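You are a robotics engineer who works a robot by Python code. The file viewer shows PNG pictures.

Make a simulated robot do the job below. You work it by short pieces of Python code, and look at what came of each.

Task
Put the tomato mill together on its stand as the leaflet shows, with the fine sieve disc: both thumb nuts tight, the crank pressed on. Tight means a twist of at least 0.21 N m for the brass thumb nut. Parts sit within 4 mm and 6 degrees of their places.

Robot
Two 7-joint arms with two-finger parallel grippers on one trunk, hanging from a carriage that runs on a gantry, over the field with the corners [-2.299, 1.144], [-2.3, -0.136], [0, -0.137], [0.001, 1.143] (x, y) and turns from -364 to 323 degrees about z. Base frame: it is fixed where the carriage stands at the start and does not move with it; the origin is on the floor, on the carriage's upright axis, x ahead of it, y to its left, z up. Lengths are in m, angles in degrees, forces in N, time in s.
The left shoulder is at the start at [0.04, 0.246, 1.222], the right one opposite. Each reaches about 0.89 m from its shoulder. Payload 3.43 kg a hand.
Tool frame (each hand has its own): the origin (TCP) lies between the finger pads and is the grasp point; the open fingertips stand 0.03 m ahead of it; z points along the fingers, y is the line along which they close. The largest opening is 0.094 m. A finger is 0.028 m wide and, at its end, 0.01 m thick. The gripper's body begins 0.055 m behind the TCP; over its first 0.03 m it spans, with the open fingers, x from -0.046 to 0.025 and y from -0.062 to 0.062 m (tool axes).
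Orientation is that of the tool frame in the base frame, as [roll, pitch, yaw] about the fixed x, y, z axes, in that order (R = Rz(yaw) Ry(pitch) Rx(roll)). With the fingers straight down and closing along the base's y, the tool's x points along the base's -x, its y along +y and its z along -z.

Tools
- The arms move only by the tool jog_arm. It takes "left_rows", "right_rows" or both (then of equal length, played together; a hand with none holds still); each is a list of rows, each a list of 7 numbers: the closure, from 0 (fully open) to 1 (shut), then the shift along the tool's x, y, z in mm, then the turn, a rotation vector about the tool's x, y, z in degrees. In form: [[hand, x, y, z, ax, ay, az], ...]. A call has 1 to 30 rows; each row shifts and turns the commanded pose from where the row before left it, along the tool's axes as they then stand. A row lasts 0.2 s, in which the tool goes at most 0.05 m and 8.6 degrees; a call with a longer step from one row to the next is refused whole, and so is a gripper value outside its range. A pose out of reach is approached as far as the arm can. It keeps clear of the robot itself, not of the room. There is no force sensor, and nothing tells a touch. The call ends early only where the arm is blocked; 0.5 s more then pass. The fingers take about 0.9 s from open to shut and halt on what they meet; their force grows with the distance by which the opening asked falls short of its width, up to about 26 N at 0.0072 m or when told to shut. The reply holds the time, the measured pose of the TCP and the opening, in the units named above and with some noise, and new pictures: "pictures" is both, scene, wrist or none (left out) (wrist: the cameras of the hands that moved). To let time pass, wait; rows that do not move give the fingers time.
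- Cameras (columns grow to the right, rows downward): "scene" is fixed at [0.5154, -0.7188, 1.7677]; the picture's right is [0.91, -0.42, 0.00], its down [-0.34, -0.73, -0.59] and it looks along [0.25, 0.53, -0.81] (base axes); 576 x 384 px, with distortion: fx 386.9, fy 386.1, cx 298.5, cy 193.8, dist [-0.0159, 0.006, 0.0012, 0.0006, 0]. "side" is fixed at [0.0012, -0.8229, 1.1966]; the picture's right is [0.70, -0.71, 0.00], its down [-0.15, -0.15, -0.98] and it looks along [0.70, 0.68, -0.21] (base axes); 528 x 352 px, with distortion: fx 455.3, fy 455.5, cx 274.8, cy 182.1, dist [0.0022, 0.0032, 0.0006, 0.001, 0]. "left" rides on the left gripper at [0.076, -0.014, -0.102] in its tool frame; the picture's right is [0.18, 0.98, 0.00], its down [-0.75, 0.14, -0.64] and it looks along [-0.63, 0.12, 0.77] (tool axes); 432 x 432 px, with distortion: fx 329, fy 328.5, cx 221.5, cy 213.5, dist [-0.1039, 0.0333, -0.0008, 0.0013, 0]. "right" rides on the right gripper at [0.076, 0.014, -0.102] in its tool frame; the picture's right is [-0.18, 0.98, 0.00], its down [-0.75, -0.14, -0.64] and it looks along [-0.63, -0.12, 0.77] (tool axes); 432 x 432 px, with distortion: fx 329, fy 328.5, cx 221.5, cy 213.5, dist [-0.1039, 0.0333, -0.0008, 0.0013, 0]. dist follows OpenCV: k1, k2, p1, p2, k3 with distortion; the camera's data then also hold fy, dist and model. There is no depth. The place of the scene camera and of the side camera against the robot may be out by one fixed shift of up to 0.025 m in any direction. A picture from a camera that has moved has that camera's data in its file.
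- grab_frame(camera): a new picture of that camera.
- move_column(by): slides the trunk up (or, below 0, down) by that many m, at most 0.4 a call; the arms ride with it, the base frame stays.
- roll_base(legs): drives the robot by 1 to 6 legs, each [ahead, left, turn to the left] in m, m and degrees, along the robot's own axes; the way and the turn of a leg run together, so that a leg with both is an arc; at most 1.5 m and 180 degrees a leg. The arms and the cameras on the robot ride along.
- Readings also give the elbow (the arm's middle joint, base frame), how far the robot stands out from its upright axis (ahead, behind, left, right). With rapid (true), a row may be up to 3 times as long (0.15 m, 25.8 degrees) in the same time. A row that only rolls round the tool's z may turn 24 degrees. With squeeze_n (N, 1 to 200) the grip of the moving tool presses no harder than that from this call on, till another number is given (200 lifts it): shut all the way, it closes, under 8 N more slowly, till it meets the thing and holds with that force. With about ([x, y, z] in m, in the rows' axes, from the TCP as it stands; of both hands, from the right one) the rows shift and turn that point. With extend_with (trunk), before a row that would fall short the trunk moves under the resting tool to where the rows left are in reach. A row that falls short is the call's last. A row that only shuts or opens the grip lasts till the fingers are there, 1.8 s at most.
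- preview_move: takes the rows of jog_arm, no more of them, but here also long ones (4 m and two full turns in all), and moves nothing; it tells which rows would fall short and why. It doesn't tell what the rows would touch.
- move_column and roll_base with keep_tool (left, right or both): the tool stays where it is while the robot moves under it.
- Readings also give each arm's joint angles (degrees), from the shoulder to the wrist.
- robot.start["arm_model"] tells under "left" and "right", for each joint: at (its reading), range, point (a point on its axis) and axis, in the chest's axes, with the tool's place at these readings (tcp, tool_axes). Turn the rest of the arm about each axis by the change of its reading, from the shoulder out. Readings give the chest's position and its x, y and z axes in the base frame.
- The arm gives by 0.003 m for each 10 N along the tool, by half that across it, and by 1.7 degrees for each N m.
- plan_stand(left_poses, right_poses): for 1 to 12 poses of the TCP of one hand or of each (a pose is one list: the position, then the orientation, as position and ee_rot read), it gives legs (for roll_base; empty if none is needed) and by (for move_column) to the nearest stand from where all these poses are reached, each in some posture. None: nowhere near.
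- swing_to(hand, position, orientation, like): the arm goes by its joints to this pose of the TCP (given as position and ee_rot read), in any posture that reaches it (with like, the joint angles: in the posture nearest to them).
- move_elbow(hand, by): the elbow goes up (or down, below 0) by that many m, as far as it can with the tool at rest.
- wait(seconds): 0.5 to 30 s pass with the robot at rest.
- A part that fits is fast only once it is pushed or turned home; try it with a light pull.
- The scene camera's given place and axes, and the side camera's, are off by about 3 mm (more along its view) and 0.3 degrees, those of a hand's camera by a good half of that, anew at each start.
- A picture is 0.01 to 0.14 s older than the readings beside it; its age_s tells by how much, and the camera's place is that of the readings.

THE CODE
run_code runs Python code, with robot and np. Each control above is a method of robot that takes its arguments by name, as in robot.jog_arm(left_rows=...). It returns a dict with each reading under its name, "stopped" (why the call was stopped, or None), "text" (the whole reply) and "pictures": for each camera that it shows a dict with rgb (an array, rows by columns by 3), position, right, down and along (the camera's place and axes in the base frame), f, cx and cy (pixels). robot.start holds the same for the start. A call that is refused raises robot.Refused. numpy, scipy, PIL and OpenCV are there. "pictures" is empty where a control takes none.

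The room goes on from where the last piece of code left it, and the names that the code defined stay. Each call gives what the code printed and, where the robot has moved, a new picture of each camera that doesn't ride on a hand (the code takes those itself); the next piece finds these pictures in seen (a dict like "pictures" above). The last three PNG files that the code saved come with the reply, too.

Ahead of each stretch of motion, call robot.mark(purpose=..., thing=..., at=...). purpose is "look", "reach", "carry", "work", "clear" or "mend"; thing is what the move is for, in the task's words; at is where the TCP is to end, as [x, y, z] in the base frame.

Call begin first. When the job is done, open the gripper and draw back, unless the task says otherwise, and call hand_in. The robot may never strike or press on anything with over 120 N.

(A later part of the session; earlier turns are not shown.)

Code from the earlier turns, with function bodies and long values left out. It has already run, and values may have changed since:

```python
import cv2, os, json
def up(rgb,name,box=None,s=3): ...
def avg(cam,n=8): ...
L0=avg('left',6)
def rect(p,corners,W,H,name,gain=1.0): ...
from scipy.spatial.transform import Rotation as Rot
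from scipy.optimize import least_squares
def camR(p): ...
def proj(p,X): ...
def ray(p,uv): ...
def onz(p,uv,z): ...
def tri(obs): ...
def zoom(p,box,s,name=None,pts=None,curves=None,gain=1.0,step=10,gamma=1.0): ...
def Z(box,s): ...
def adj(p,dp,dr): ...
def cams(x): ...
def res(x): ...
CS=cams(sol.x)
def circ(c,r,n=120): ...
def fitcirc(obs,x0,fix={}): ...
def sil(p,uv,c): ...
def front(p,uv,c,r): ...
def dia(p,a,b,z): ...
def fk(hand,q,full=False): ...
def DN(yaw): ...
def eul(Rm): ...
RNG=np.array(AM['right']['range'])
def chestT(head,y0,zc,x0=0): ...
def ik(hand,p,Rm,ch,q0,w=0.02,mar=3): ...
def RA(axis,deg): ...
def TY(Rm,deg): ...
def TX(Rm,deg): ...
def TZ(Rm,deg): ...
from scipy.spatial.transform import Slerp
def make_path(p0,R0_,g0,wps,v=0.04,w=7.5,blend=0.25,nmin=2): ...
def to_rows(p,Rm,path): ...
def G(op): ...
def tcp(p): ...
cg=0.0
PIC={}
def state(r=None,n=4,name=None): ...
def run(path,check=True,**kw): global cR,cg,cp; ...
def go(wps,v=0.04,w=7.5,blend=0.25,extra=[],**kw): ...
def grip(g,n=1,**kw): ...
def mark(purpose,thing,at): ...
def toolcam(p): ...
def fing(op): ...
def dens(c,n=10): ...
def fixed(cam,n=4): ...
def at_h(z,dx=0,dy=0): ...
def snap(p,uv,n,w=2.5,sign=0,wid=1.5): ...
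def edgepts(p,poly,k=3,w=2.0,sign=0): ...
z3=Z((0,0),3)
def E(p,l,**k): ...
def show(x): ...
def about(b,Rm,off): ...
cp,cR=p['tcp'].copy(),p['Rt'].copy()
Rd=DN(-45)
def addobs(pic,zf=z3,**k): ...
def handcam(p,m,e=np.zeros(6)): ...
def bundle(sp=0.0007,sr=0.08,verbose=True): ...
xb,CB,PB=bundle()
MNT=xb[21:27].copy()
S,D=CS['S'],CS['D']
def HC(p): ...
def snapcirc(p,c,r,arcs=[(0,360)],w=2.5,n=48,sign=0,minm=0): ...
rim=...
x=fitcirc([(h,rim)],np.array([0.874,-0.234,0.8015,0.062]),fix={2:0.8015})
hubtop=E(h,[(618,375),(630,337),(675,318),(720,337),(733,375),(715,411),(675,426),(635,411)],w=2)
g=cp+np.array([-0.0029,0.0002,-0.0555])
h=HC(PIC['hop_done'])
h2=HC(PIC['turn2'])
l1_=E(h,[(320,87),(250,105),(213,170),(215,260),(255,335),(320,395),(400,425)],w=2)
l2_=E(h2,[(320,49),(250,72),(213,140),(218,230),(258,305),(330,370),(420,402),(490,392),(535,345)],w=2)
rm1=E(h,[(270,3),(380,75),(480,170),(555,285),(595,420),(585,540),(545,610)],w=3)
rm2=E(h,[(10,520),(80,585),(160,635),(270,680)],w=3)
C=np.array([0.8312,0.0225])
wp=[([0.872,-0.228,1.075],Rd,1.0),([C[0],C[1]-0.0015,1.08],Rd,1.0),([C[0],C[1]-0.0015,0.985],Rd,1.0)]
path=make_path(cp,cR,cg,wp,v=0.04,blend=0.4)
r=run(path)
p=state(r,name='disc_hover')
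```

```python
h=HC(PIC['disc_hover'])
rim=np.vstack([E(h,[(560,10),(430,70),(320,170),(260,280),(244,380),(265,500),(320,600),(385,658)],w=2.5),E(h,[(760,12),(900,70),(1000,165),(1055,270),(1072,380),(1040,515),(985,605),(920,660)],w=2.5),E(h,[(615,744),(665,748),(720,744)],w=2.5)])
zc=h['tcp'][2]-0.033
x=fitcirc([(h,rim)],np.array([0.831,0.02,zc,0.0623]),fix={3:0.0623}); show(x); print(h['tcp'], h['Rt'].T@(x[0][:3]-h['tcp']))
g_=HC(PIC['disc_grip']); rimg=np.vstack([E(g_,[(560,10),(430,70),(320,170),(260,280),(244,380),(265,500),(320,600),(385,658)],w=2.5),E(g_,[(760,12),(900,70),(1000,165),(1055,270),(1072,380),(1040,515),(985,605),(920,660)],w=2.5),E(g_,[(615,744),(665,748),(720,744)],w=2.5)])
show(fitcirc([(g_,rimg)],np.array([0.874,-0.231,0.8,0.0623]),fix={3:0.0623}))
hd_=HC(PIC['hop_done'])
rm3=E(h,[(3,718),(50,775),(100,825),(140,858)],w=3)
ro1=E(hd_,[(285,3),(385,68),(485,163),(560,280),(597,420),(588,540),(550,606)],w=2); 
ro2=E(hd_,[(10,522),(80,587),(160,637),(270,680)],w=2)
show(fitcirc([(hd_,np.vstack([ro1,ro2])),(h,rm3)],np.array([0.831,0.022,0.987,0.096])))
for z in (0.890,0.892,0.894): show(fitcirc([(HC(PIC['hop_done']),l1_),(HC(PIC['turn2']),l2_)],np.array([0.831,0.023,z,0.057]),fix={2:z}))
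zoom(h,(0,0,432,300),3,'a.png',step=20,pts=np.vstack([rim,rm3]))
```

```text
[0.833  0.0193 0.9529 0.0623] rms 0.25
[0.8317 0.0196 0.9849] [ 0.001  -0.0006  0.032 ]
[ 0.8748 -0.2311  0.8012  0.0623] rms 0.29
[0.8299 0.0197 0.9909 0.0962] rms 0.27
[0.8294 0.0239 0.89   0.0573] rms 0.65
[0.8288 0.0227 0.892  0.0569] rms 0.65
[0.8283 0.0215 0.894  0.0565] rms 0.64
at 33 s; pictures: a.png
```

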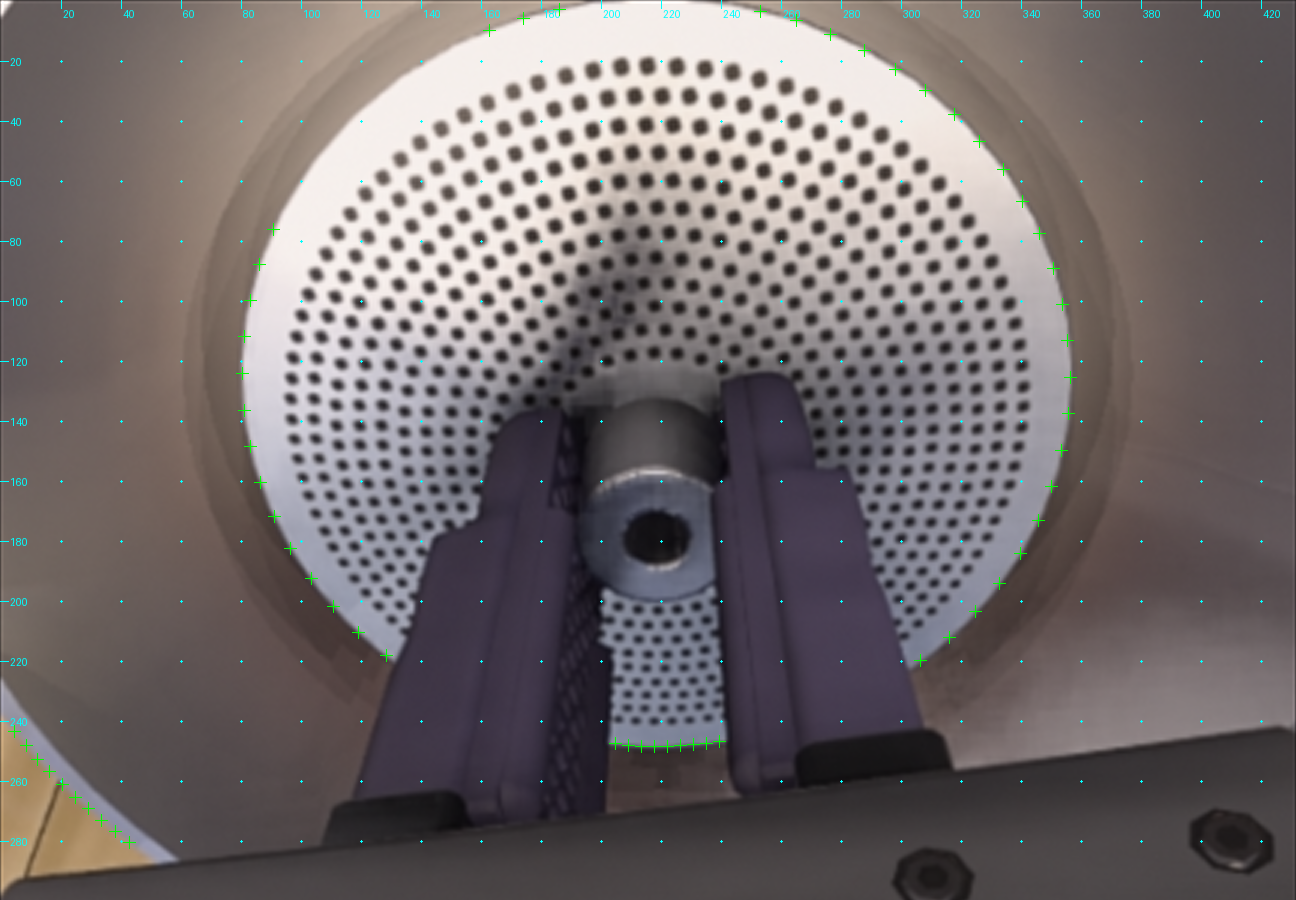

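```python
t=cp+np.array([-0.0031,0.0016,-0.0555])
mark('carry','fine sieve disc',t)
r=go([(t+[0,0,0.035],Rd,1.0),(t,Rd,1.0)],v=0.014)
p=state(r,name='disc_set')
zoom(HC(p),(0,0,432,300),3,'a.png',step=20)
```

```text
tcp [0.8293 0.0228 0.93  ] err mm [1.2 0.2 0.5] rot err [ 0.07 -0.09 -0.12] | t 34.3 read [0.829, 0.0234, 0.9285] open 0.0211 q [-38.9, 112.5, -5.6, 62.5, -53.6, 35.8, 19.4] stopped None chest [-0.0002, -0.0787, 1.2208]
at 34 s; pictures: scene, side, a.png
```

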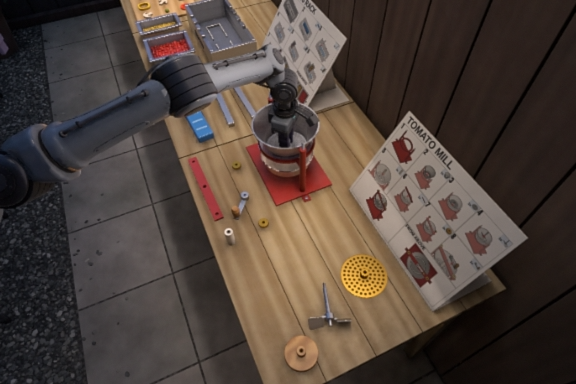

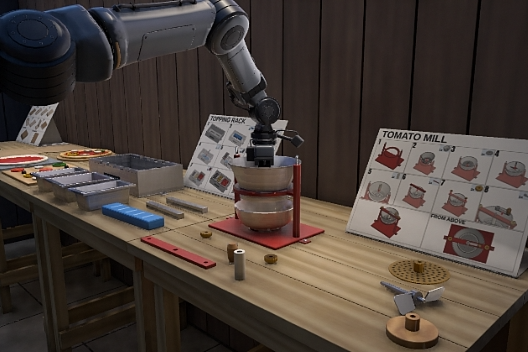

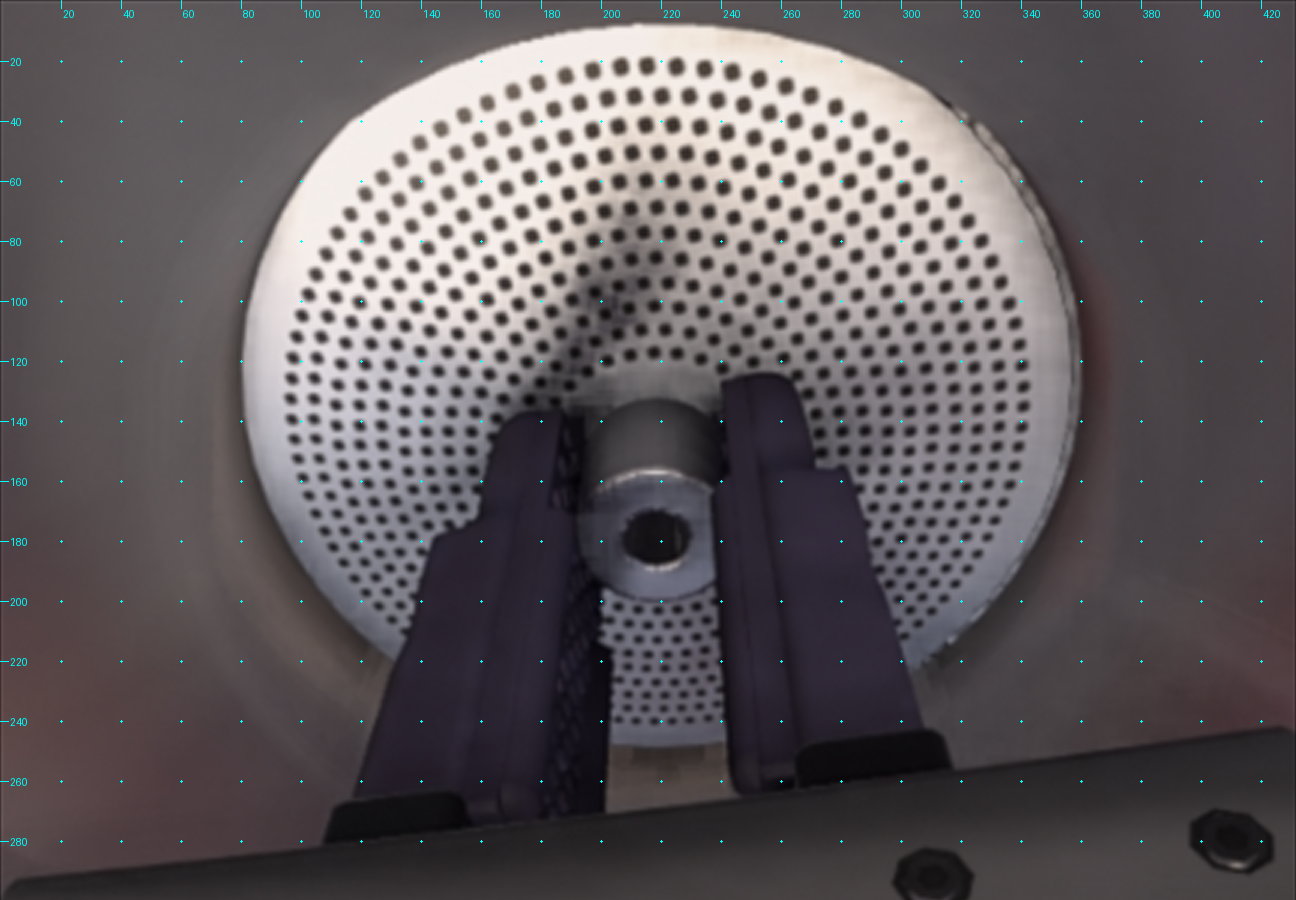

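```python
t=cp+np.array([0,0,-0.0015])+cR[:,1]*0.0005
mark('carry','fine sieve disc',t)
r=run([(t,Rd,1.0)])
p=state(r,name='disc_set2')
mark('clear','fine sieve disc',t+[0,0,0.13])
r=grip(G(0.04))
p=state(r,name='disc_free')
h=HC(p)
zoom(h,(0,0,432,300),3,'a.png',step=20)
def discfit(h,z0):
    c=np.array([*h['tcp'][:2],z0])
    holes=None
    pts=np.vstack([E(h,[(244,380),(265,500),(320,600),(360,640)],w=3.5),E(h,[(615,744),(665,748),(720,744)],w=3.5),E(h,[(1068,400),(1040,515),(985,605),(950,638)],w=3)])
    return fitcirc([(h,pts)],np.array([*c,0.0623]),fix={3:0.0623})
for n in ['disc_set','disc_set2','disc_free']: show(discfit(HC(PIC[n]),0.897))
def flow(a,b,box):
    x0,y0,x1,y1=box; A=a['f32'].mean(2)[y0:y1,x0:x1]; B=b['f32'].mean(2)[y0:y1,x0:x1]
    M=np.eye(2,3,dtype=np.float32); cv2.findTransformECC(A,B,M,cv2.MOTION_TRANSLATION,(3,100,1e-5),None,1); return M[:,2]
for n in ['disc_set','disc_set2','disc_free']: print(n,[flow(PIC['disc_hover'],PIC[n],b) for b in [(180,15,260,90),(92,90,140,150),(300,80,345,140)]])
```

```text
tcp [0.8307 0.023  0.9303] err mm [3.  0.7 2.3] rot err [-0.02 -0.   -0.24] | t 34.7 read [0.8292, 0.0235, 0.9282] open 0.0211 q [-39.3, 112.6, -5.4, 62.3, -53.5, 36.1, 19.5] stopped None chest [0.0001, -0.0787, 1.2208]
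tcp [0.8311 0.0229 0.93  ] err mm [3.3 0.7 2. ] rot err [-0.02 -0.05 -0.21] | t 35.5 read [0.8295, 0.0234, 0.928] open 0.0398 q [-39.3, 112.6, -5.5, 62.3, -53.4, 36.0, 19.5] stopped None chest [-0.0005, -0.0789, 1.2202]
[0.8304 0.0218 0.8987 0.0623] rms 0.75
[0.8316 0.0219 0.899  0.0623] rms 0.73
[0.8316 0.0227 0.8984 0.0623] rms 1.05
disc_set [array([-0.0648, -0.0044], dtype=float32), array([0.0266, 0.0205], dtype=float32), array([ 0.0052, -0.0275], dtype=float32)]
disc_set2 [array([-0.1011,  0.0055], dtype=float32), array([0.0588, 0.0006], dtype=float32), array([0.0404, 0.0215], dtype=float32)]
disc_free [array([0.6896, 0.8323], dtype=float32), array([0.7376, 0.7124], dtype=float32), array([0.7425, 0.8714], dtype=float32)]
at 36 s; pictures: scene, side, a.png
```

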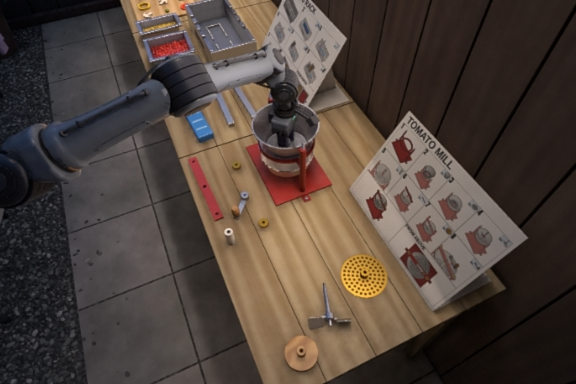

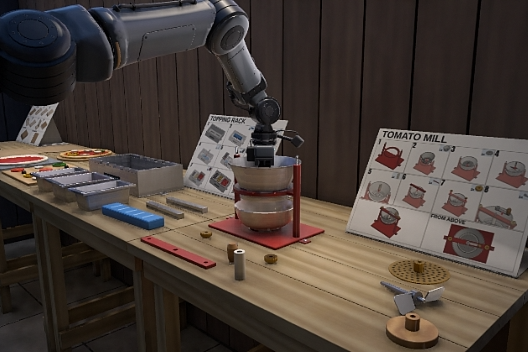

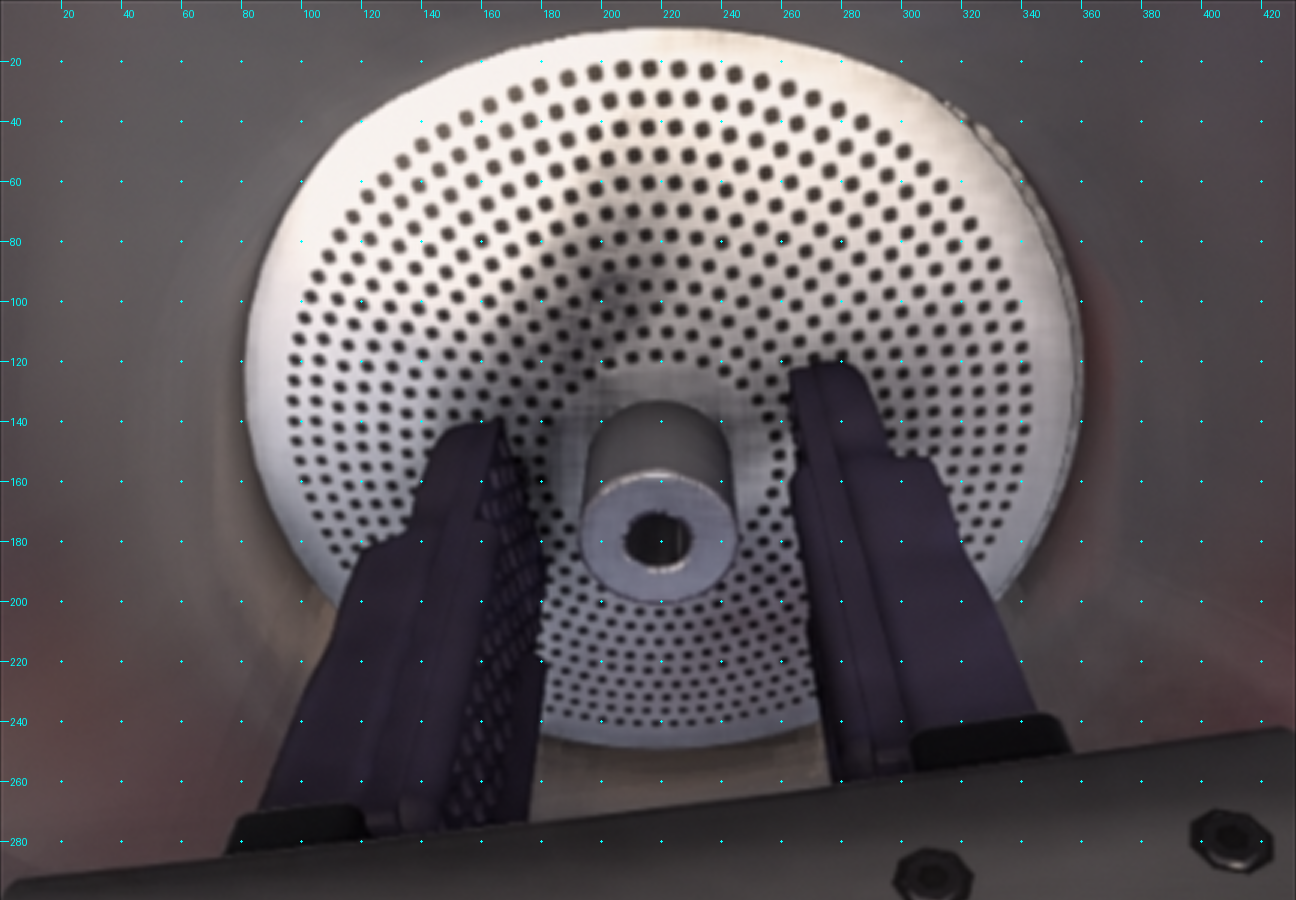

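```python
for n in ['disc_set','disc_set2','disc_free']: print(PIC[n]['tcp'])
S1=fixed('scene',8); D1=fixed('side',8)
pin,tip=PB['pin'].copy(),PB['tip'].copy(); ax=(tip-pin)/np.linalg.norm(tip-pin); print(pin,tip,ax,np.linalg.norm(tip-pin))
def cylsil(p,a,b,r):
    a=np.array(a);b=np.array(b); n=np.cross(b-a,(a+b)/2-p['position']); n/=np.linalg.norm(n)
    return [proj(p,np.linspace(a+s*r*n,b+s*r*n,6)) for s in (1,-1)]
def padcurves(p,pin,ax):
    return cylsil(p,pin,pin+0.016*ax,0.0033)+cylsil(p,pin+0.016*ax,pin+0.031*ax,0.011)+cylsil(p,pin+0.031*ax,pin+0.118*ax,0.0045)
zoom(CB['R'],(190,150,280,200),14,'c.png',step=5,curves=padcurves(CB['R'],pin,ax))
zoom(D1,(370,270,455,325),16,'b.png',gain=1.4,step=5,curves=padcurves(D1,pin,ax))
zoom(S1,(300,275,360,335),14,'a.png',step=5,curves=padcurves(S1,pin,ax))
# camera cube extent seen from the side at the start (left hand)
cz=Z((120,0),6); Lp=L0['position']
for q_ in [(65,205),(110,258),(180,205),(125,153)]:
    d_=ray(D,cz(*q_)); t_=(Lp+[-0.008,0,0]-D['position'])@d_; print(D['position']+t_*d_-Lp)
```

```text
[0.8293 0.0228 0.93  ]
[0.8307 0.023  0.9303]
[0.8311 0.0229 0.93  ]
[ 0.7175 -0.4929  0.8165] [ 0.7561 -0.3824  0.8015] [ 0.3269  0.9365 -0.1269] 0.11801719641013206
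[-0.0219  0.0065  0.0096]
[-0.0098  0.0016 -0.0063]
[ 0.0092 -0.0114  0.0106]
[-0.0057 -0.0047  0.026 ]
at 36 s; pictures: c.png, b.png, a.png
```

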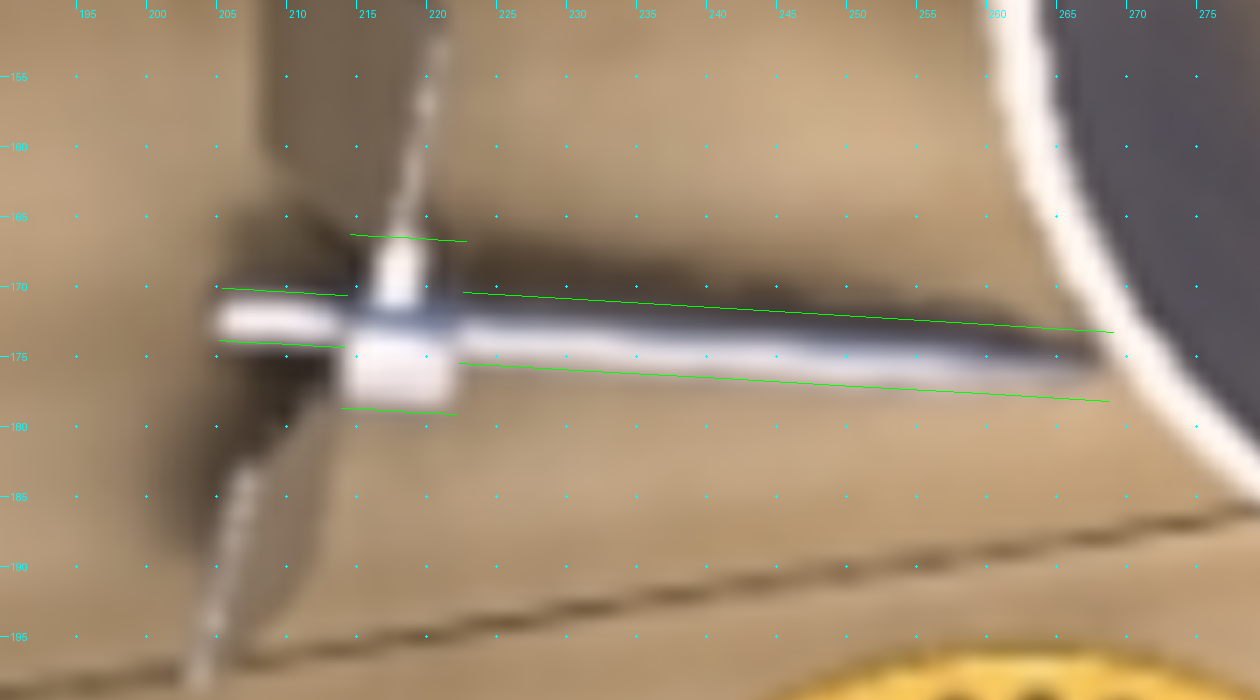

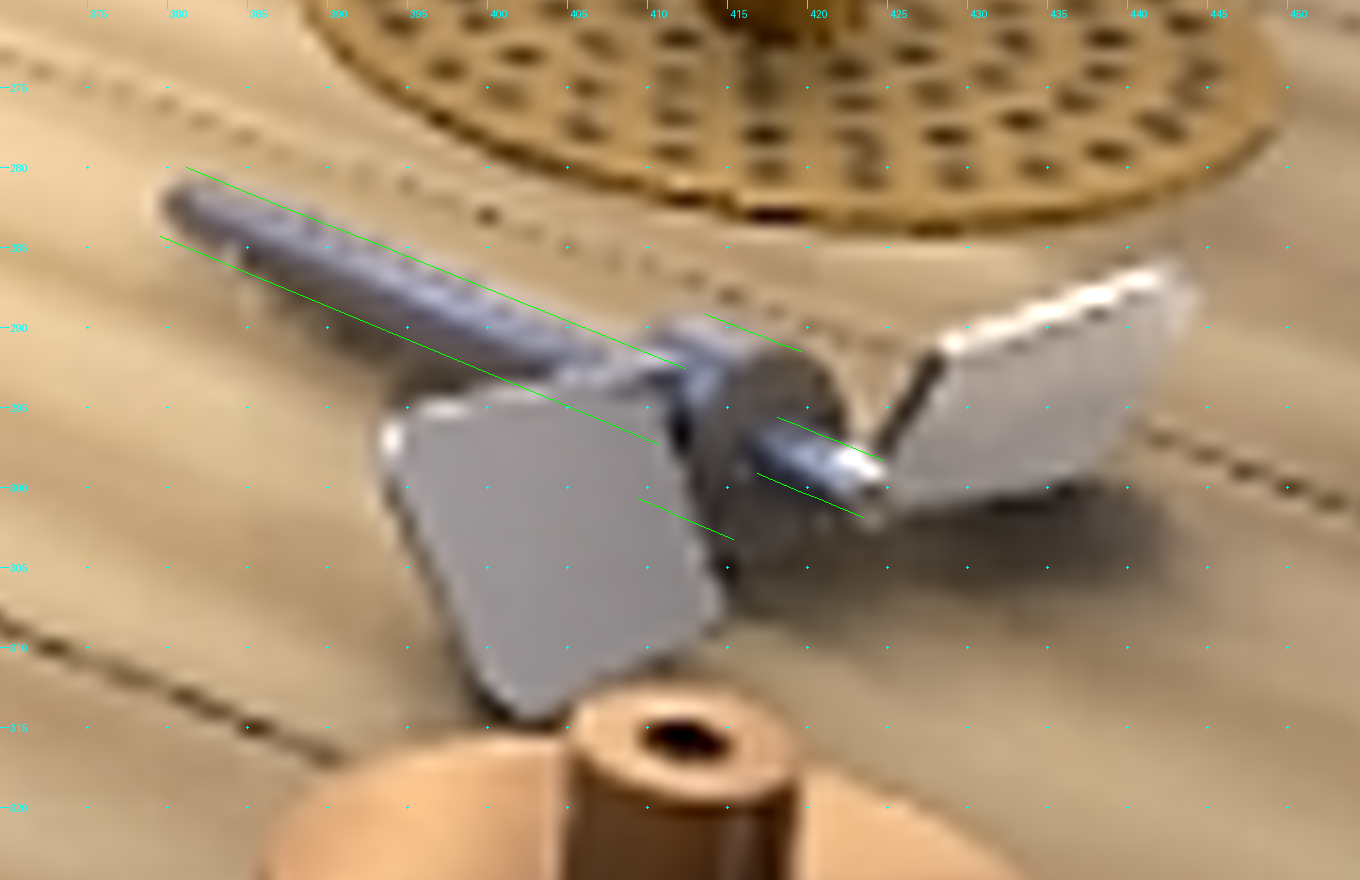

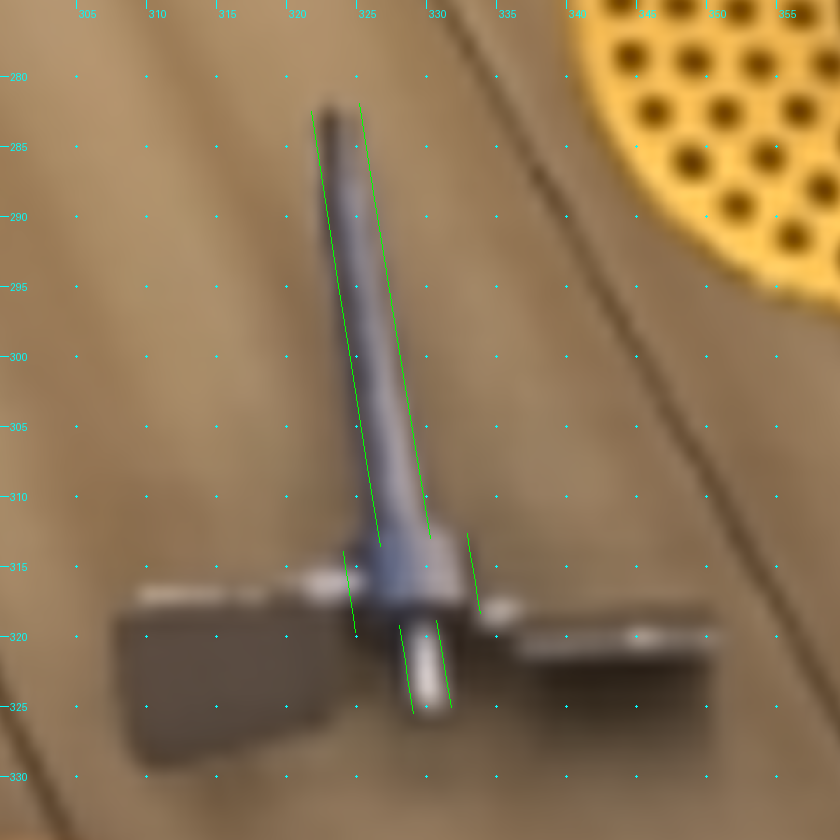

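```python
ZT=0.7987; C=np.array([0.8308,0.0225])
def boxpts(x,y,z,d=0.008):
    g=[np.linspace(a,b,max(2,int((b-a)/d)+2)) for a,b in (x,y,z)]
    return np.array(np.meshgrid(*g)).reshape(3,-1).T
def handpts(op):
    f=[boxpts((-.014,.014),sorted((s*op/2,s*(op/2+0.011))),(0,0.03)) for s in (1,-1)]+[boxpts((-.015,.015),sorted((s*op/2,s*(op/2+0.017))),(-0.055,0)) for s in (1,-1)]
    t=np.linspace(0,2*np.pi,24)
    w=np.vstack([np.c_[0.048*np.cos(t),0.048*np.sin(t),np.full(24,z)] for z in np.linspace(-0.24,-0.11,8)])
    return dict(fing=np.vstack(f),body=boxpts((-.046,.025),(-.062,.062),(-.11,-.055)),cam=boxpts((0.04,0.103),(-0.002,0.032),(-0.13,-0.096)),wrist=w)
def cyl(X,c,r,z0,z1):
    a=np.linalg.norm(X[:,:2]-c[:2],axis=1)-r; b=np.maximum(z0-X[:,2],X[:,2]-z1)
    return np.where((a>0)|(b>0),np.hypot(np.maximum(a,0),np.maximum(b,0)),np.maximum(a,b))
def seg2(Q,a,b):
    a=np.array(a);b=np.array(b); t=np.clip((Q-a)@(b-a)/((b-a)@(b-a)),0,1); return np.linalg.norm(Q-a-np.outer(t,b-a),axis=1)
def obst(X):
    Q=np.c_[np.linalg.norm(X[:,:2]-C,axis=1),X[:,2]]
    o=dict(table=X[:,2]-ZT,hopper=np.minimum(seg2(Q,(0.094,0.988),(0.066,0.923)),seg2(Q,(0.065,0.923),(0.065,0.895)))-0.002,
      postN=np.minimum(cyl(X,C+[0,-0.112],0.009,0.8,0.991),cyl(X,C+[0,-0.112],0.004,0.8,1.016)),postF=np.minimum(cyl(X,C+[0,0.112],0.009,0.8,0.991),cyl(X,C+[0,0.112],0.004,0.8,1.016)),
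      ring=cyl(X,C,0.085,0.8,0.893),coarse=np.minimum(cyl(X,PB['coarse'],0.011,0.8,0.823),cyl(X,PB['coarse'],0.063,0.79,0.802)),wood=cyl(X,PB['wood'],0.04,0.79,0.832))
    n=np.array([-0.88,0,0.475]); o['leaf']=(X-np.array([0.965,0,0.799]))@n
    return o
def clear(path,skip=()):
    best={}
    for i,(p_,R_,g_) in enumerate(path):
        for part,Xt in handpts(max(0.01,0.094*(1-g_))).items():
            for k,v in obst(p_+Xt@R_.T).items():
                m=v.min()
                if m<best.get((part,k),(9,))[0]: best[(part,k)]=(round(float(m),4),i)
    print({k:v for k,v in best.items() if v[0]<0.03})
az=np.degrees(np.arctan2(ax[1],ax[0])); e_=39
Rk=TY(DN(az),-(90-e_))
Gp=tip-0.038*ax
corner=np.array([0.014,0,0.03]); hh=Gp[2]-(ZT+0.0008)
k_g=np.array([Gp[0],Gp[1],ZT+0.0008])-Rk@corner
Gt=Rk.T@(Gp-k_g); pin_t=Rk.T@(pin-k_g); ax_t=Rk.T@ax; th=np.degrees(np.arccos(-ax_t[2])); print('h',hh,k_g,Gt,pin_t,ax_t,th)
Ri=TY(DN(0),th); print(Ri@ax_t)
ins=lambda z:np.array([*C,z])-Ri@pin_t
k_pre=k_g-0.04*Rk[:,2]+[0,0,0.03]
def sl(Ra,Rb,u): return Slerp([0,1],Rot.from_matrix([Ra,Rb]))([u]).as_matrix()[0]
wpA=[(cp+[0,0,0.135],Rd,G(0.04)),([0.785,-0.20,1.07],sl(Rd,Rk,0.45),G(0.04)),(k_pre+[0.003,0.01,0.05],sl(Rd,Rk,0.95),G(0.04)),(k_pre,Rk,G(0.04))]
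pathA=make_path(cp,cR,cg,wpA,blend=0.45); print(len(pathA)); clear(pathA); clear([(k_g,Rk,G(0.03))]); clear([(ins(0.902),Ri,1.0)]); clear([(ins(0.902),Ri,G(0.03))])
wpB=[(k_g+[0,0,0.07],Rk,1.0),([0.735,-0.26,1.03],sl(Rk,Ri,0.5),1.0),(ins(1.02)+[-0.07,-0.04,0],sl(Rk,Ri,0.95),1.0),(ins(1.01),Ri,1.0),(ins(0.935),Ri,1.0)]
pathB=make_path(k_g,Rk,1.0,wpB,blend=0.45); clear(pathB)
allp=pathA[::3]+[pathA[-1],(k_g,Rk,1.0)]+pathB[::3]+[pathB[-1],(ins(0.902),Ri,1.0)]
print(len(allp)); print(robot.preview_move(right_rows=to_rows(cp,cR,allp))['text'])
```

```text
h 0.00680768799256537 [ 0.7485 -0.4043  0.8293] [0.0087 0.     0.0257] [-0.0491  0.      0.081 ] [ 0.7228 -0.     -0.691 ] 46.28979477842854
[-0.  0.  1.]
23
{('fing', 'hopper'): (0.0245, 0), ('fing', 'postN'): (0.0172, 8), ('fing', 'ring'): (0.0146, 0), ('body', 'hopper'): (0.0124, 0), ('body', 'postF'): (0.0279, 0)}
{('fing', 'table'): (0.0008, 0), ('fing', 'coarse'): (0.0227, 0), ('cam', 'table'): (0.0109, 0)}
{('body', 'hopper'): (0.0085, 0)}
{('fing', 'hopper'): (0.0297, 0), ('body', 'hopper'): (0.0085, 0)}
{('fing', 'table'): (0.0102, 0), ('cam', 'table'): (0.0205, 0)}
20
right hand would fall short: row 10, 11 (row 10: joint 1 at its end (1 is at the shoulder); short by 0.05 m and 0.0 degrees; another posture of the arm reaches the last pose; with extend_with the robot looks for a place from which the rows are in reach)
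at 36 s; pictures: scene, side
```

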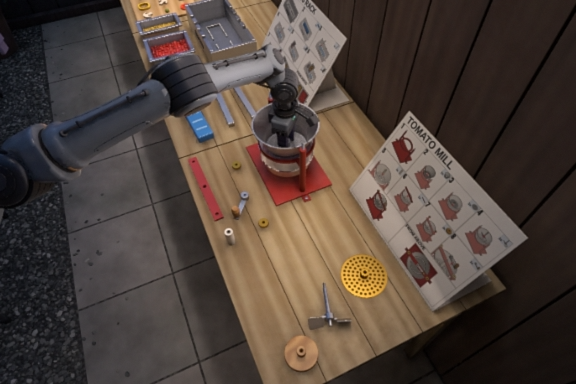

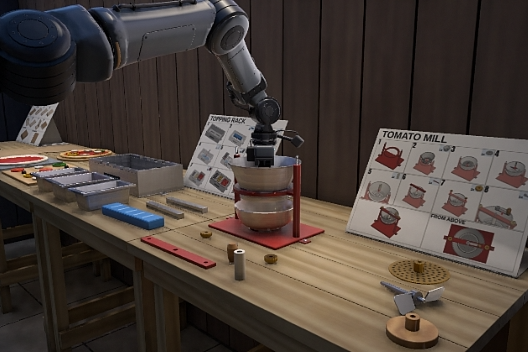

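```python
CH=chestT(72.6,-0.079,1.2205,-0.0005)
def ikfix(p,Rm,j,val,q0,ch=None):
    Rc,pc=ch or CH; pl=Rc.T@(np.array(p)-pc); Rl=Rc.T@Rm; idx=[i for i in range(7) if i!=j]
    def full(x): q=np.zeros(7); q[idx]=x; q[j]=val; return q
    def f(x):
        pt,Rt=fk('right',full(x)); return np.r_[(pt-pl)*1000,Rot.from_matrix(Rt@Rl.T).as_rotvec()*300]
    def J(x):
        pt,Rt,pts,axs=fk('right',full(x),True); return np.vstack([np.cross(axs,pt-pts).T*1000,axs.T*300])[:,idx]*np.pi/180
    s=least_squares(f,np.array(q0)[idx],jac=J,max_nfev=60); return full(s.x),np.linalg.norm(s.fun)
def manifold(p,Rm,q0,ch=None,step=6):
    Rc,pc=ch or CH; pl=Rc.T@(np.array(p)-pc); Rl=Rc.T@Rm
    q,e=ik('right',p,Rm,ch or CH,q0); out=[]
    if e>1: print('no ik',np.round(q),e); return out
    for sg in (1,-1):
        qq=q.copy(); prev=None; l=[]
        for it in range(80):
            for k in range(4):
                pt,Rt,pts,axs=fk('right',qq,True); J=np.vstack([np.cross(axs,pt-pts).T,axs.T*0.3])*np.pi/180
                qq=qq-np.linalg.pinv(J)@np.r_[pt-pl,Rot.from_matrix(Rt@Rl.T).as_rotvec()*0.3]
            if (qq<RNG[:,0]).any() or (qq>RNG[:,1]).any(): break
            l.append((qq.copy(),Rc@pts[3]+pc))
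            n=np.linalg.svd(J)[2][-1]; n=n*sg*np.sign(n[0]) if prev is None else n*np.sign(n@prev); prev=n; qq=qq+step*n
        out=out+l if sg==1 else l[:0:-1]+out
    return out
for nm,(pp,RR,qq) in dict(grasp=(k_g,Rk,[0,90,-80,40,-60,26,-130]),pre=(k_pre,Rk,[0,90,-80,40,-60,26,-130]),ins=(ins(0.902),Ri,[20,110,-50,100,-55,-30,-10])).items():
    print(nm)
    for q_,el in manifold(pp,RR,qq)[::4]: print('  ',np.round(q_),el)
print(robot.preview_move(right_rows=to_rows(cp,cR,pathA))['text'])
print(robot.preview_move(right_rows=to_rows(cp,cR,pathA+make_path(k_pre,Rk,0.5,[(k_g,Rk)],v=0.02)))['text'])
```

```text
grasp
   [   4.   79.  -59.   27.  -84.    2. -142.] [ 0.5653 -0.1917  1.1305]
   [  13.   81.  -78.   32.  -80.   10. -137.] [ 0.5685 -0.1885  1.1396]
   [  25.   82.  -97.   36.  -77.   16. -133.] [ 0.5713 -0.1844  1.1475]
   [  38.   82. -115.   39.  -74.   21. -130.] [ 0.5737 -0.1798  1.1542]
   [  52.   82. -134.   42.  -71.   25. -126.] [ 0.5759 -0.1744  1.1605]
pre
   [ -66.  106.  -30.   58.  -58.   38. -113.] [ 0.5861 -0.132   1.2294]
   [ -63.  100.  -19.   52.  -71.   28. -123.] [ 0.5838 -0.1583  1.2169]
ins
   [-32. 145. -42. 109. -16. -19.  19.] [ 0.4938 -0.0246  1.4361]
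   [-19. 134. -37. 109. -29. -22.   9.] [ 0.5195 -0.0988  1.4229]
   [ -5. 123. -36. 108. -41. -26.  -0.] [ 0.5388 -0.1638  1.3874]
   [ 12. 114. -41. 107. -51. -31.  -8.] [ 0.5497 -0.21    1.3415]
   [ 30. 108. -50. 106. -58. -36. -14.] [ 0.5539 -0.2356  1.3012]
   [ 49. 105. -63. 105. -62. -39. -18.] [ 0.5549 -0.2489  1.2706]
   [ 68. 104. -77. 105. -66. -42. -21.] [ 0.5546 -0.2564  1.2459]
   [ 86. 103. -91. 104. -69. -44. -23.] [ 0.5535 -0.261   1.2229]
   [ 105.  104. -105.  104.  -72.  -47.  -26.] [ 0.5514 -0.2635  1.1982]
   [ 124.  107. -118.  103.  -76.  -51.  -29.] [ 0.5478 -0.2632  1.1677]
   [ 143.  112. -128.  102.  -81.  -57.  -34.] [ 0.5408 -0.2563  1.1256]
every row is in reach
right hand would fall short: row 25, 26, 27, 28 (row 25: joint 1 at its end (1 is at the shoulder); short by 0.006 m and 0.0 degrees; another posture of the arm reaches the last pose; with extend_with the robot looks for a place from which the rows are in reach)
at 36 s; pictures: scene, side
```

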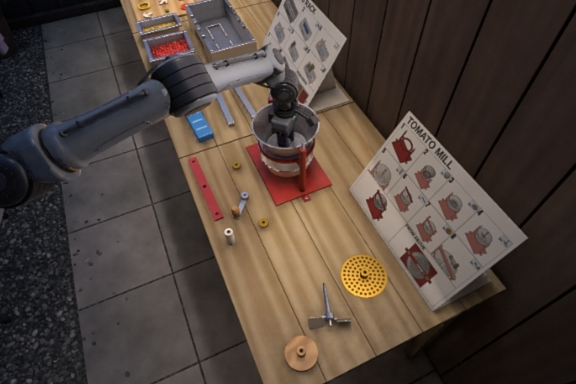

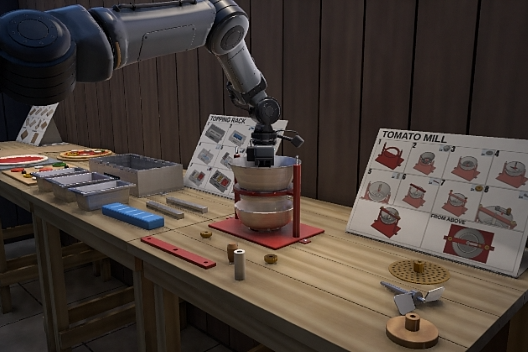

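```python
def branches(p,Rm,ch=None):
    found=[]
    for qq in ([20,85,-90,40,-70,20,-130],[-60,105,-30,55,-60,35,-115],[-40,85,-100,50,0,50,-80],[60,80,-135,45,-70,25,-125]):
        q,e=ik('right',p,Rm,ch or CH,qq,w=0.001,mar=0.5)
        if e>1 or any(min(np.abs(q-x[0]).max() for x in m)<8 for m in found): continue
        m=manifold(p,Rm,q,ch)
        if m: found.append(m)
    return found
for zc in (1.10,1.16,1.2205,1.26):
    ch=chestT(72.6,-0.079,zc)
    for nm,pp in dict(grasp=k_g,pre=k_g-0.035*Rk[:,2]+[0,0,0.015],up=k_g+[0,0,0.07]).items():
        print(zc,nm,[(np.round(m[0][0]).astype(int).tolist(),np.round(m[-1][0]).astype(int).tolist()) for m in branches(pp,Rk,ch)])
pv=robot.preview_move(right_rows=to_rows(cp,cR,pathA)); print(pv)
```

```text
1.1 grasp [([-64, 122, -65, 76, -12, 47, -84], [7, 102, -73, 57, -83, 14, -132])]
1.1 pre [([-64, 128, -70, 78, -4, 50, -80], [-10, 108, -60, 60, -82, 21, -131])]
1.1 up [([-64, 129, -79, 80, 6, 49, -77], [0, 112, -71, 64, -82, 21, -133])]
1.16 grasp [([-64, 111, -45, 66, -40, 41, -100], [44, 93, -104, 47, -84, 7, -135])]
1.16 pre [([-65, 120, -55, 72, -24, 47, -89], [-16, 99, -51, 53, -83, 16, -131])]
1.16 up [([-65, 124, -67, 77, -8, 47, -82], [9, 104, -74, 58, -83, 14, -133])]
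1.2205 grasp [([3, 79, -59, 28, -84, 2, -142], [58, 82, -142, 43, -69, 27, -124])]
1.2205 pre [([45, 86, -108, 40, -84, 10, -135], [75, 85, -145, 43, -80, 16, -132])]
1.2205 up [([-65, 114, -50, 69, -32, 43, -95], [33, 94, -93, 49, -84, 8, -134])]
1.26 grasp [([17, 60, -118, 3, -73, 46, -137], [47, 74, -145, 39, -57, 38, -114])]
1.26 pre [([26, 76, -89, 24, -83, 10, -141], [58, 78, -144, 40, -70, 30, -124])]
1.26 up [([-20, 86, -40, 40, -84, 5, -137], [75, 88, -147, 45, -77, 17, -130])]
{'stopped': None, 'text': 'every row is in reach', 'every row is in reach': '', 'pictures': {}}
at 36 s; pictures: scene, side
```

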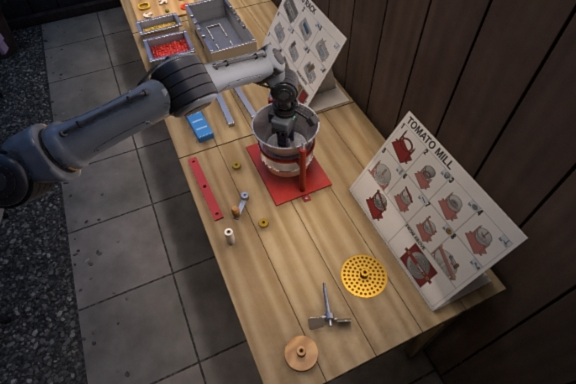

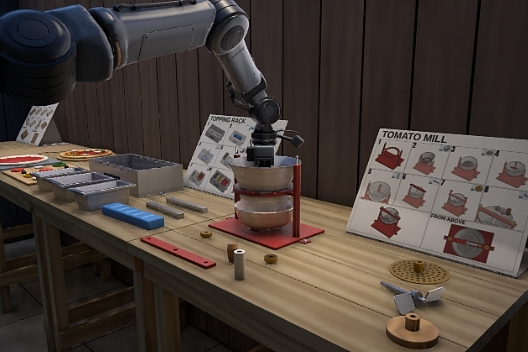

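```python
dzc=np.array([0,0,0.07])
k_pre=k_g-0.035*Rk[:,2]+[0,0,0.015]
wpA=[(cp+[0,0,0.135],Rd,G(0.04)),([0.76,-0.17,1.07],sl(Rd,Rk,0.45),G(0.04)),(k_pre+dzc,Rk,G(0.04))]
pathA=make_path(cp,cR,cg,wpA,blend=0.45); print(len(pathA)); clear(pathA); clear([(k_pre,Rk,G(0.04))])
print(robot.preview_move(right_rows=to_rows(cp,cR,pathA+make_path(k_pre+dzc,Rk,0.5,[(k_g+dzc,Rk)],v=0.02)))['text'])
wpB=[([0.735,-0.27,1.03],sl(Rk,Ri,0.45),1.0),(ins(1.02)+[-0.07,-0.04,0],sl(Rk,Ri,0.95),1.0),(ins(1.01),Ri,1.0),(ins(0.935),Ri,1.0)]
pathB=make_path(k_g+dzc,Rk,1.0,wpB,blend=0.45); clear(pathB)
allp=pathA[::2]+[pathA[-1],(k_g+dzc,Rk,1.0)]+pathB[::2]+[pathB[-1],(ins(0.902),Ri,1.0)]
print(len(allp)); print(robot.preview_move(right_rows=to_rows(cp,cR,allp[:30]))['text'])
```

```text
22
{('fing', 'hopper'): (0.0247, 0), ('fing', 'ring'): (0.0149, 0), ('body', 'hopper'): (0.0125, 0), ('body', 'postF'): (0.0279, 0)}
{}
every row is in reach
{}
26
every row is in reach
at 36 s; pictures: scene, side
```

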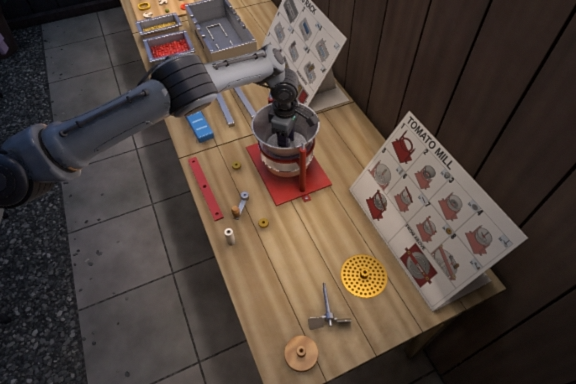

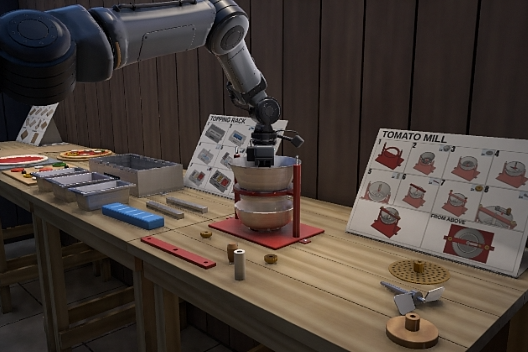

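```python
mark('reach','paddle',k_g)
r=run(pathA)
p=state(r,name='pad_hi')
r=robot.move_column(by=-0.07); cp=cp-dzc
p=state(r,name='pad_pre')
h=HC(p); h0=HC(PIC['pad_hi'])
zoom(h,(100,60,330,280),5.5,'a.png',step=10,curves=padcurves(h,pin,ax),gain=1.3)
zoom(h0,(0,0,432,300),3,'b.png',step=20,curves=padcurves(h0,pin,ax))
```

```text
tcp [ 0.7596 -0.377   0.9363] err mm [2.2 1.7 0. ] rot err [ 0.26  0.14 -0.07] | t 40.5 read [0.7605, -0.3768, 0.9372] open 0.0403 q [-59.7, 118.9, -55.0, 70.7, -32.1, 47.1, -95.7] stopped None chest [-0.001, -0.079, 1.2203]
tcp [ 0.7608 -0.3743  0.8683] err mm [3.3 4.3 2. ] rot err [ 0.11  0.07 -0.12] | t 42.0 read [0.7604, -0.3755, 0.8667] open 0.0403 q [-59.5, 118.8, -54.9, 70.7, -32.5, 47.1, -96.0] stopped None chest [-0.0, -0.0775, 1.1523]
at 42 s; pictures: scene, side, a.png, b.png
```

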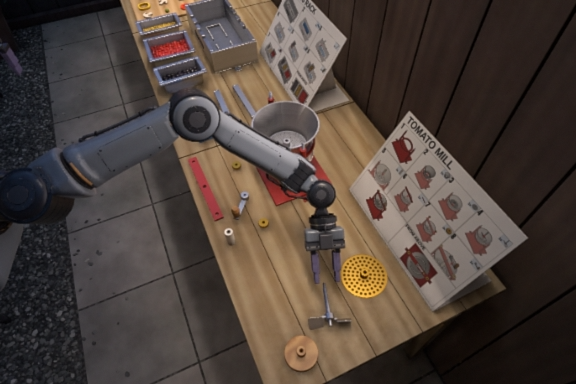

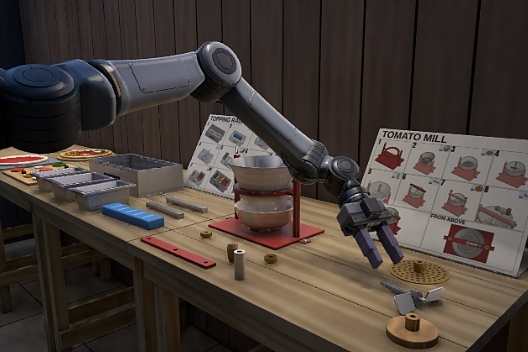

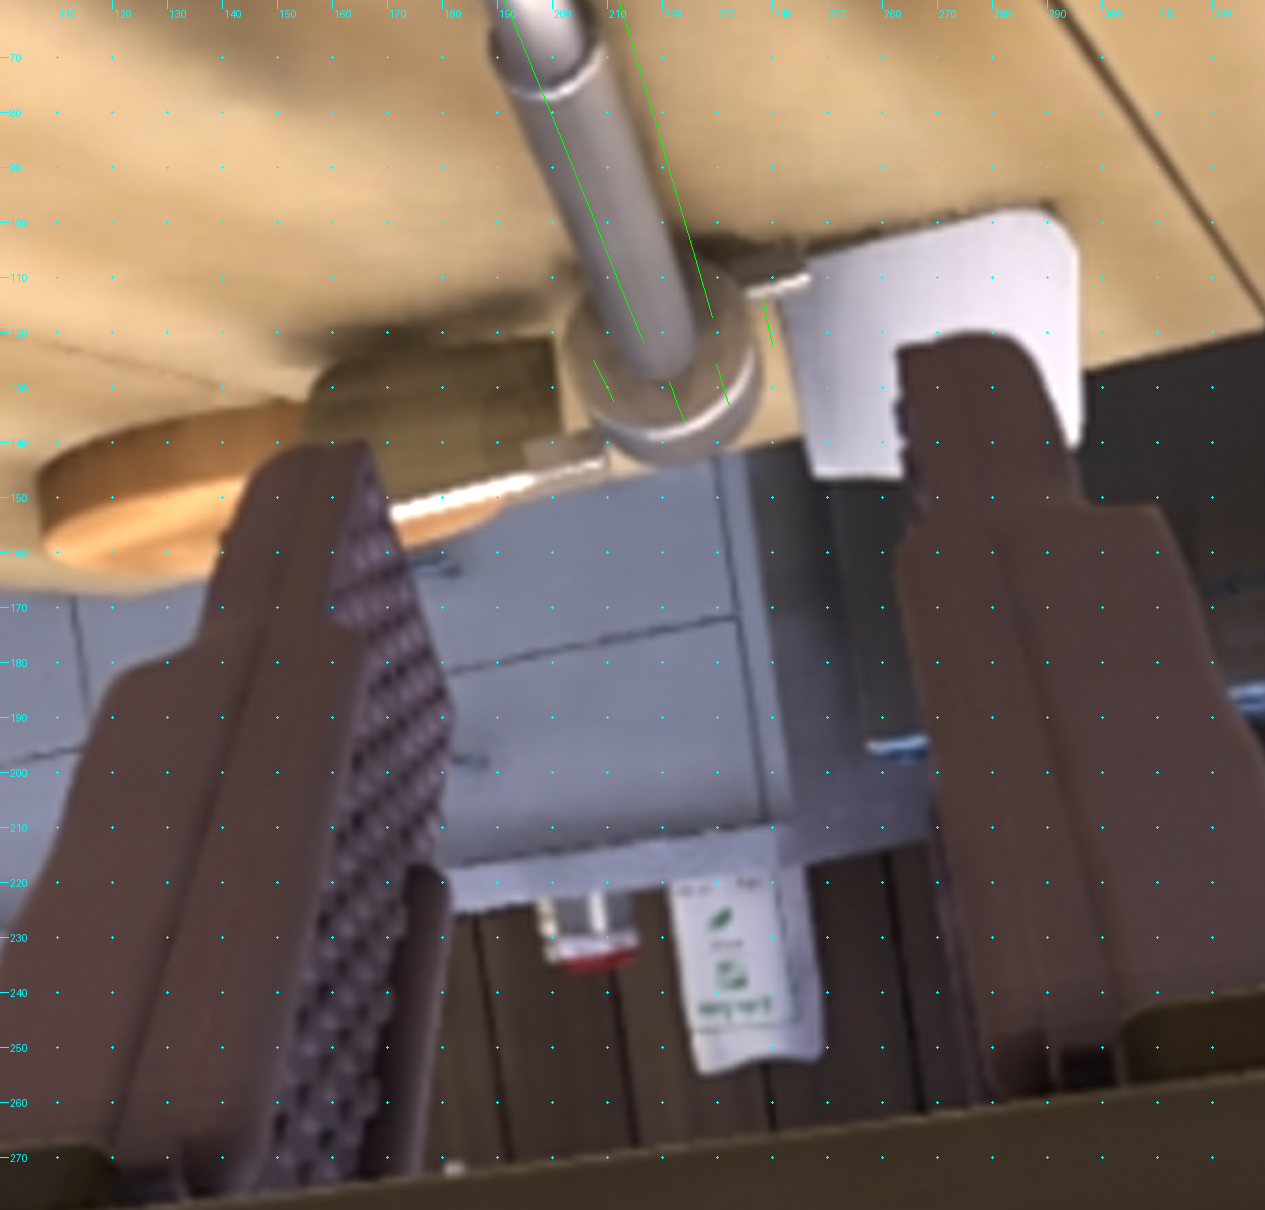

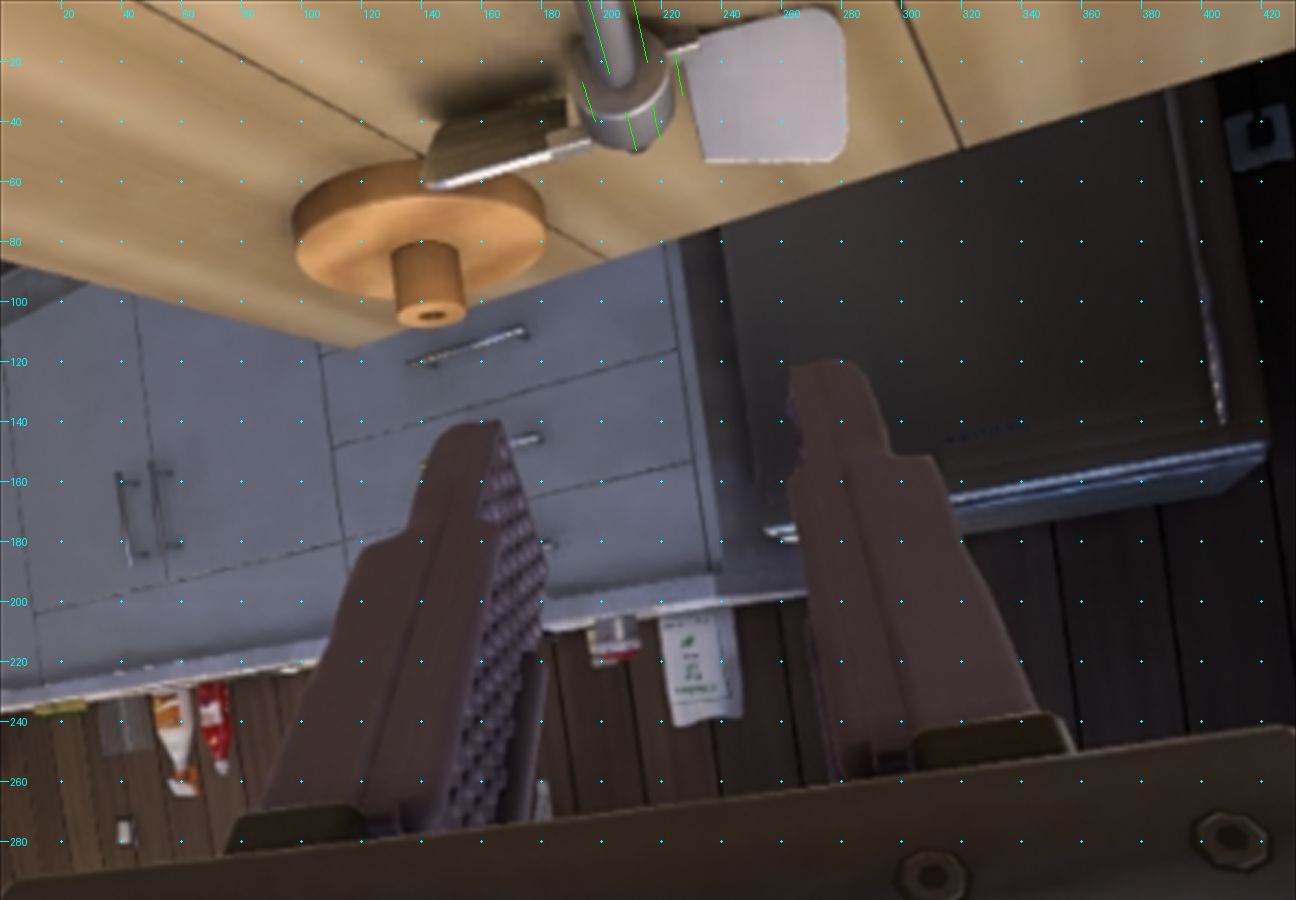

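```python
zp=Z((100,60),5.5)
h=HC(PIC['pad_pre'])
eL=edgepts(h,[zp(503,90),zp(560,215),zp(615,335)],w=2.5); eR=edgepts(h,[zp(610,70),zp(650,195),zp(688,310)],w=2.5)
zoom(h,(165,30,260,150),10,'a.png',pts=np.vstack([eL,eR]),gain=1.3)
zoom(h0,(130,0,290,70),9,'b.png',gain=1.3)
```

```text
at 42 s; pictures: a.png, b.png
```

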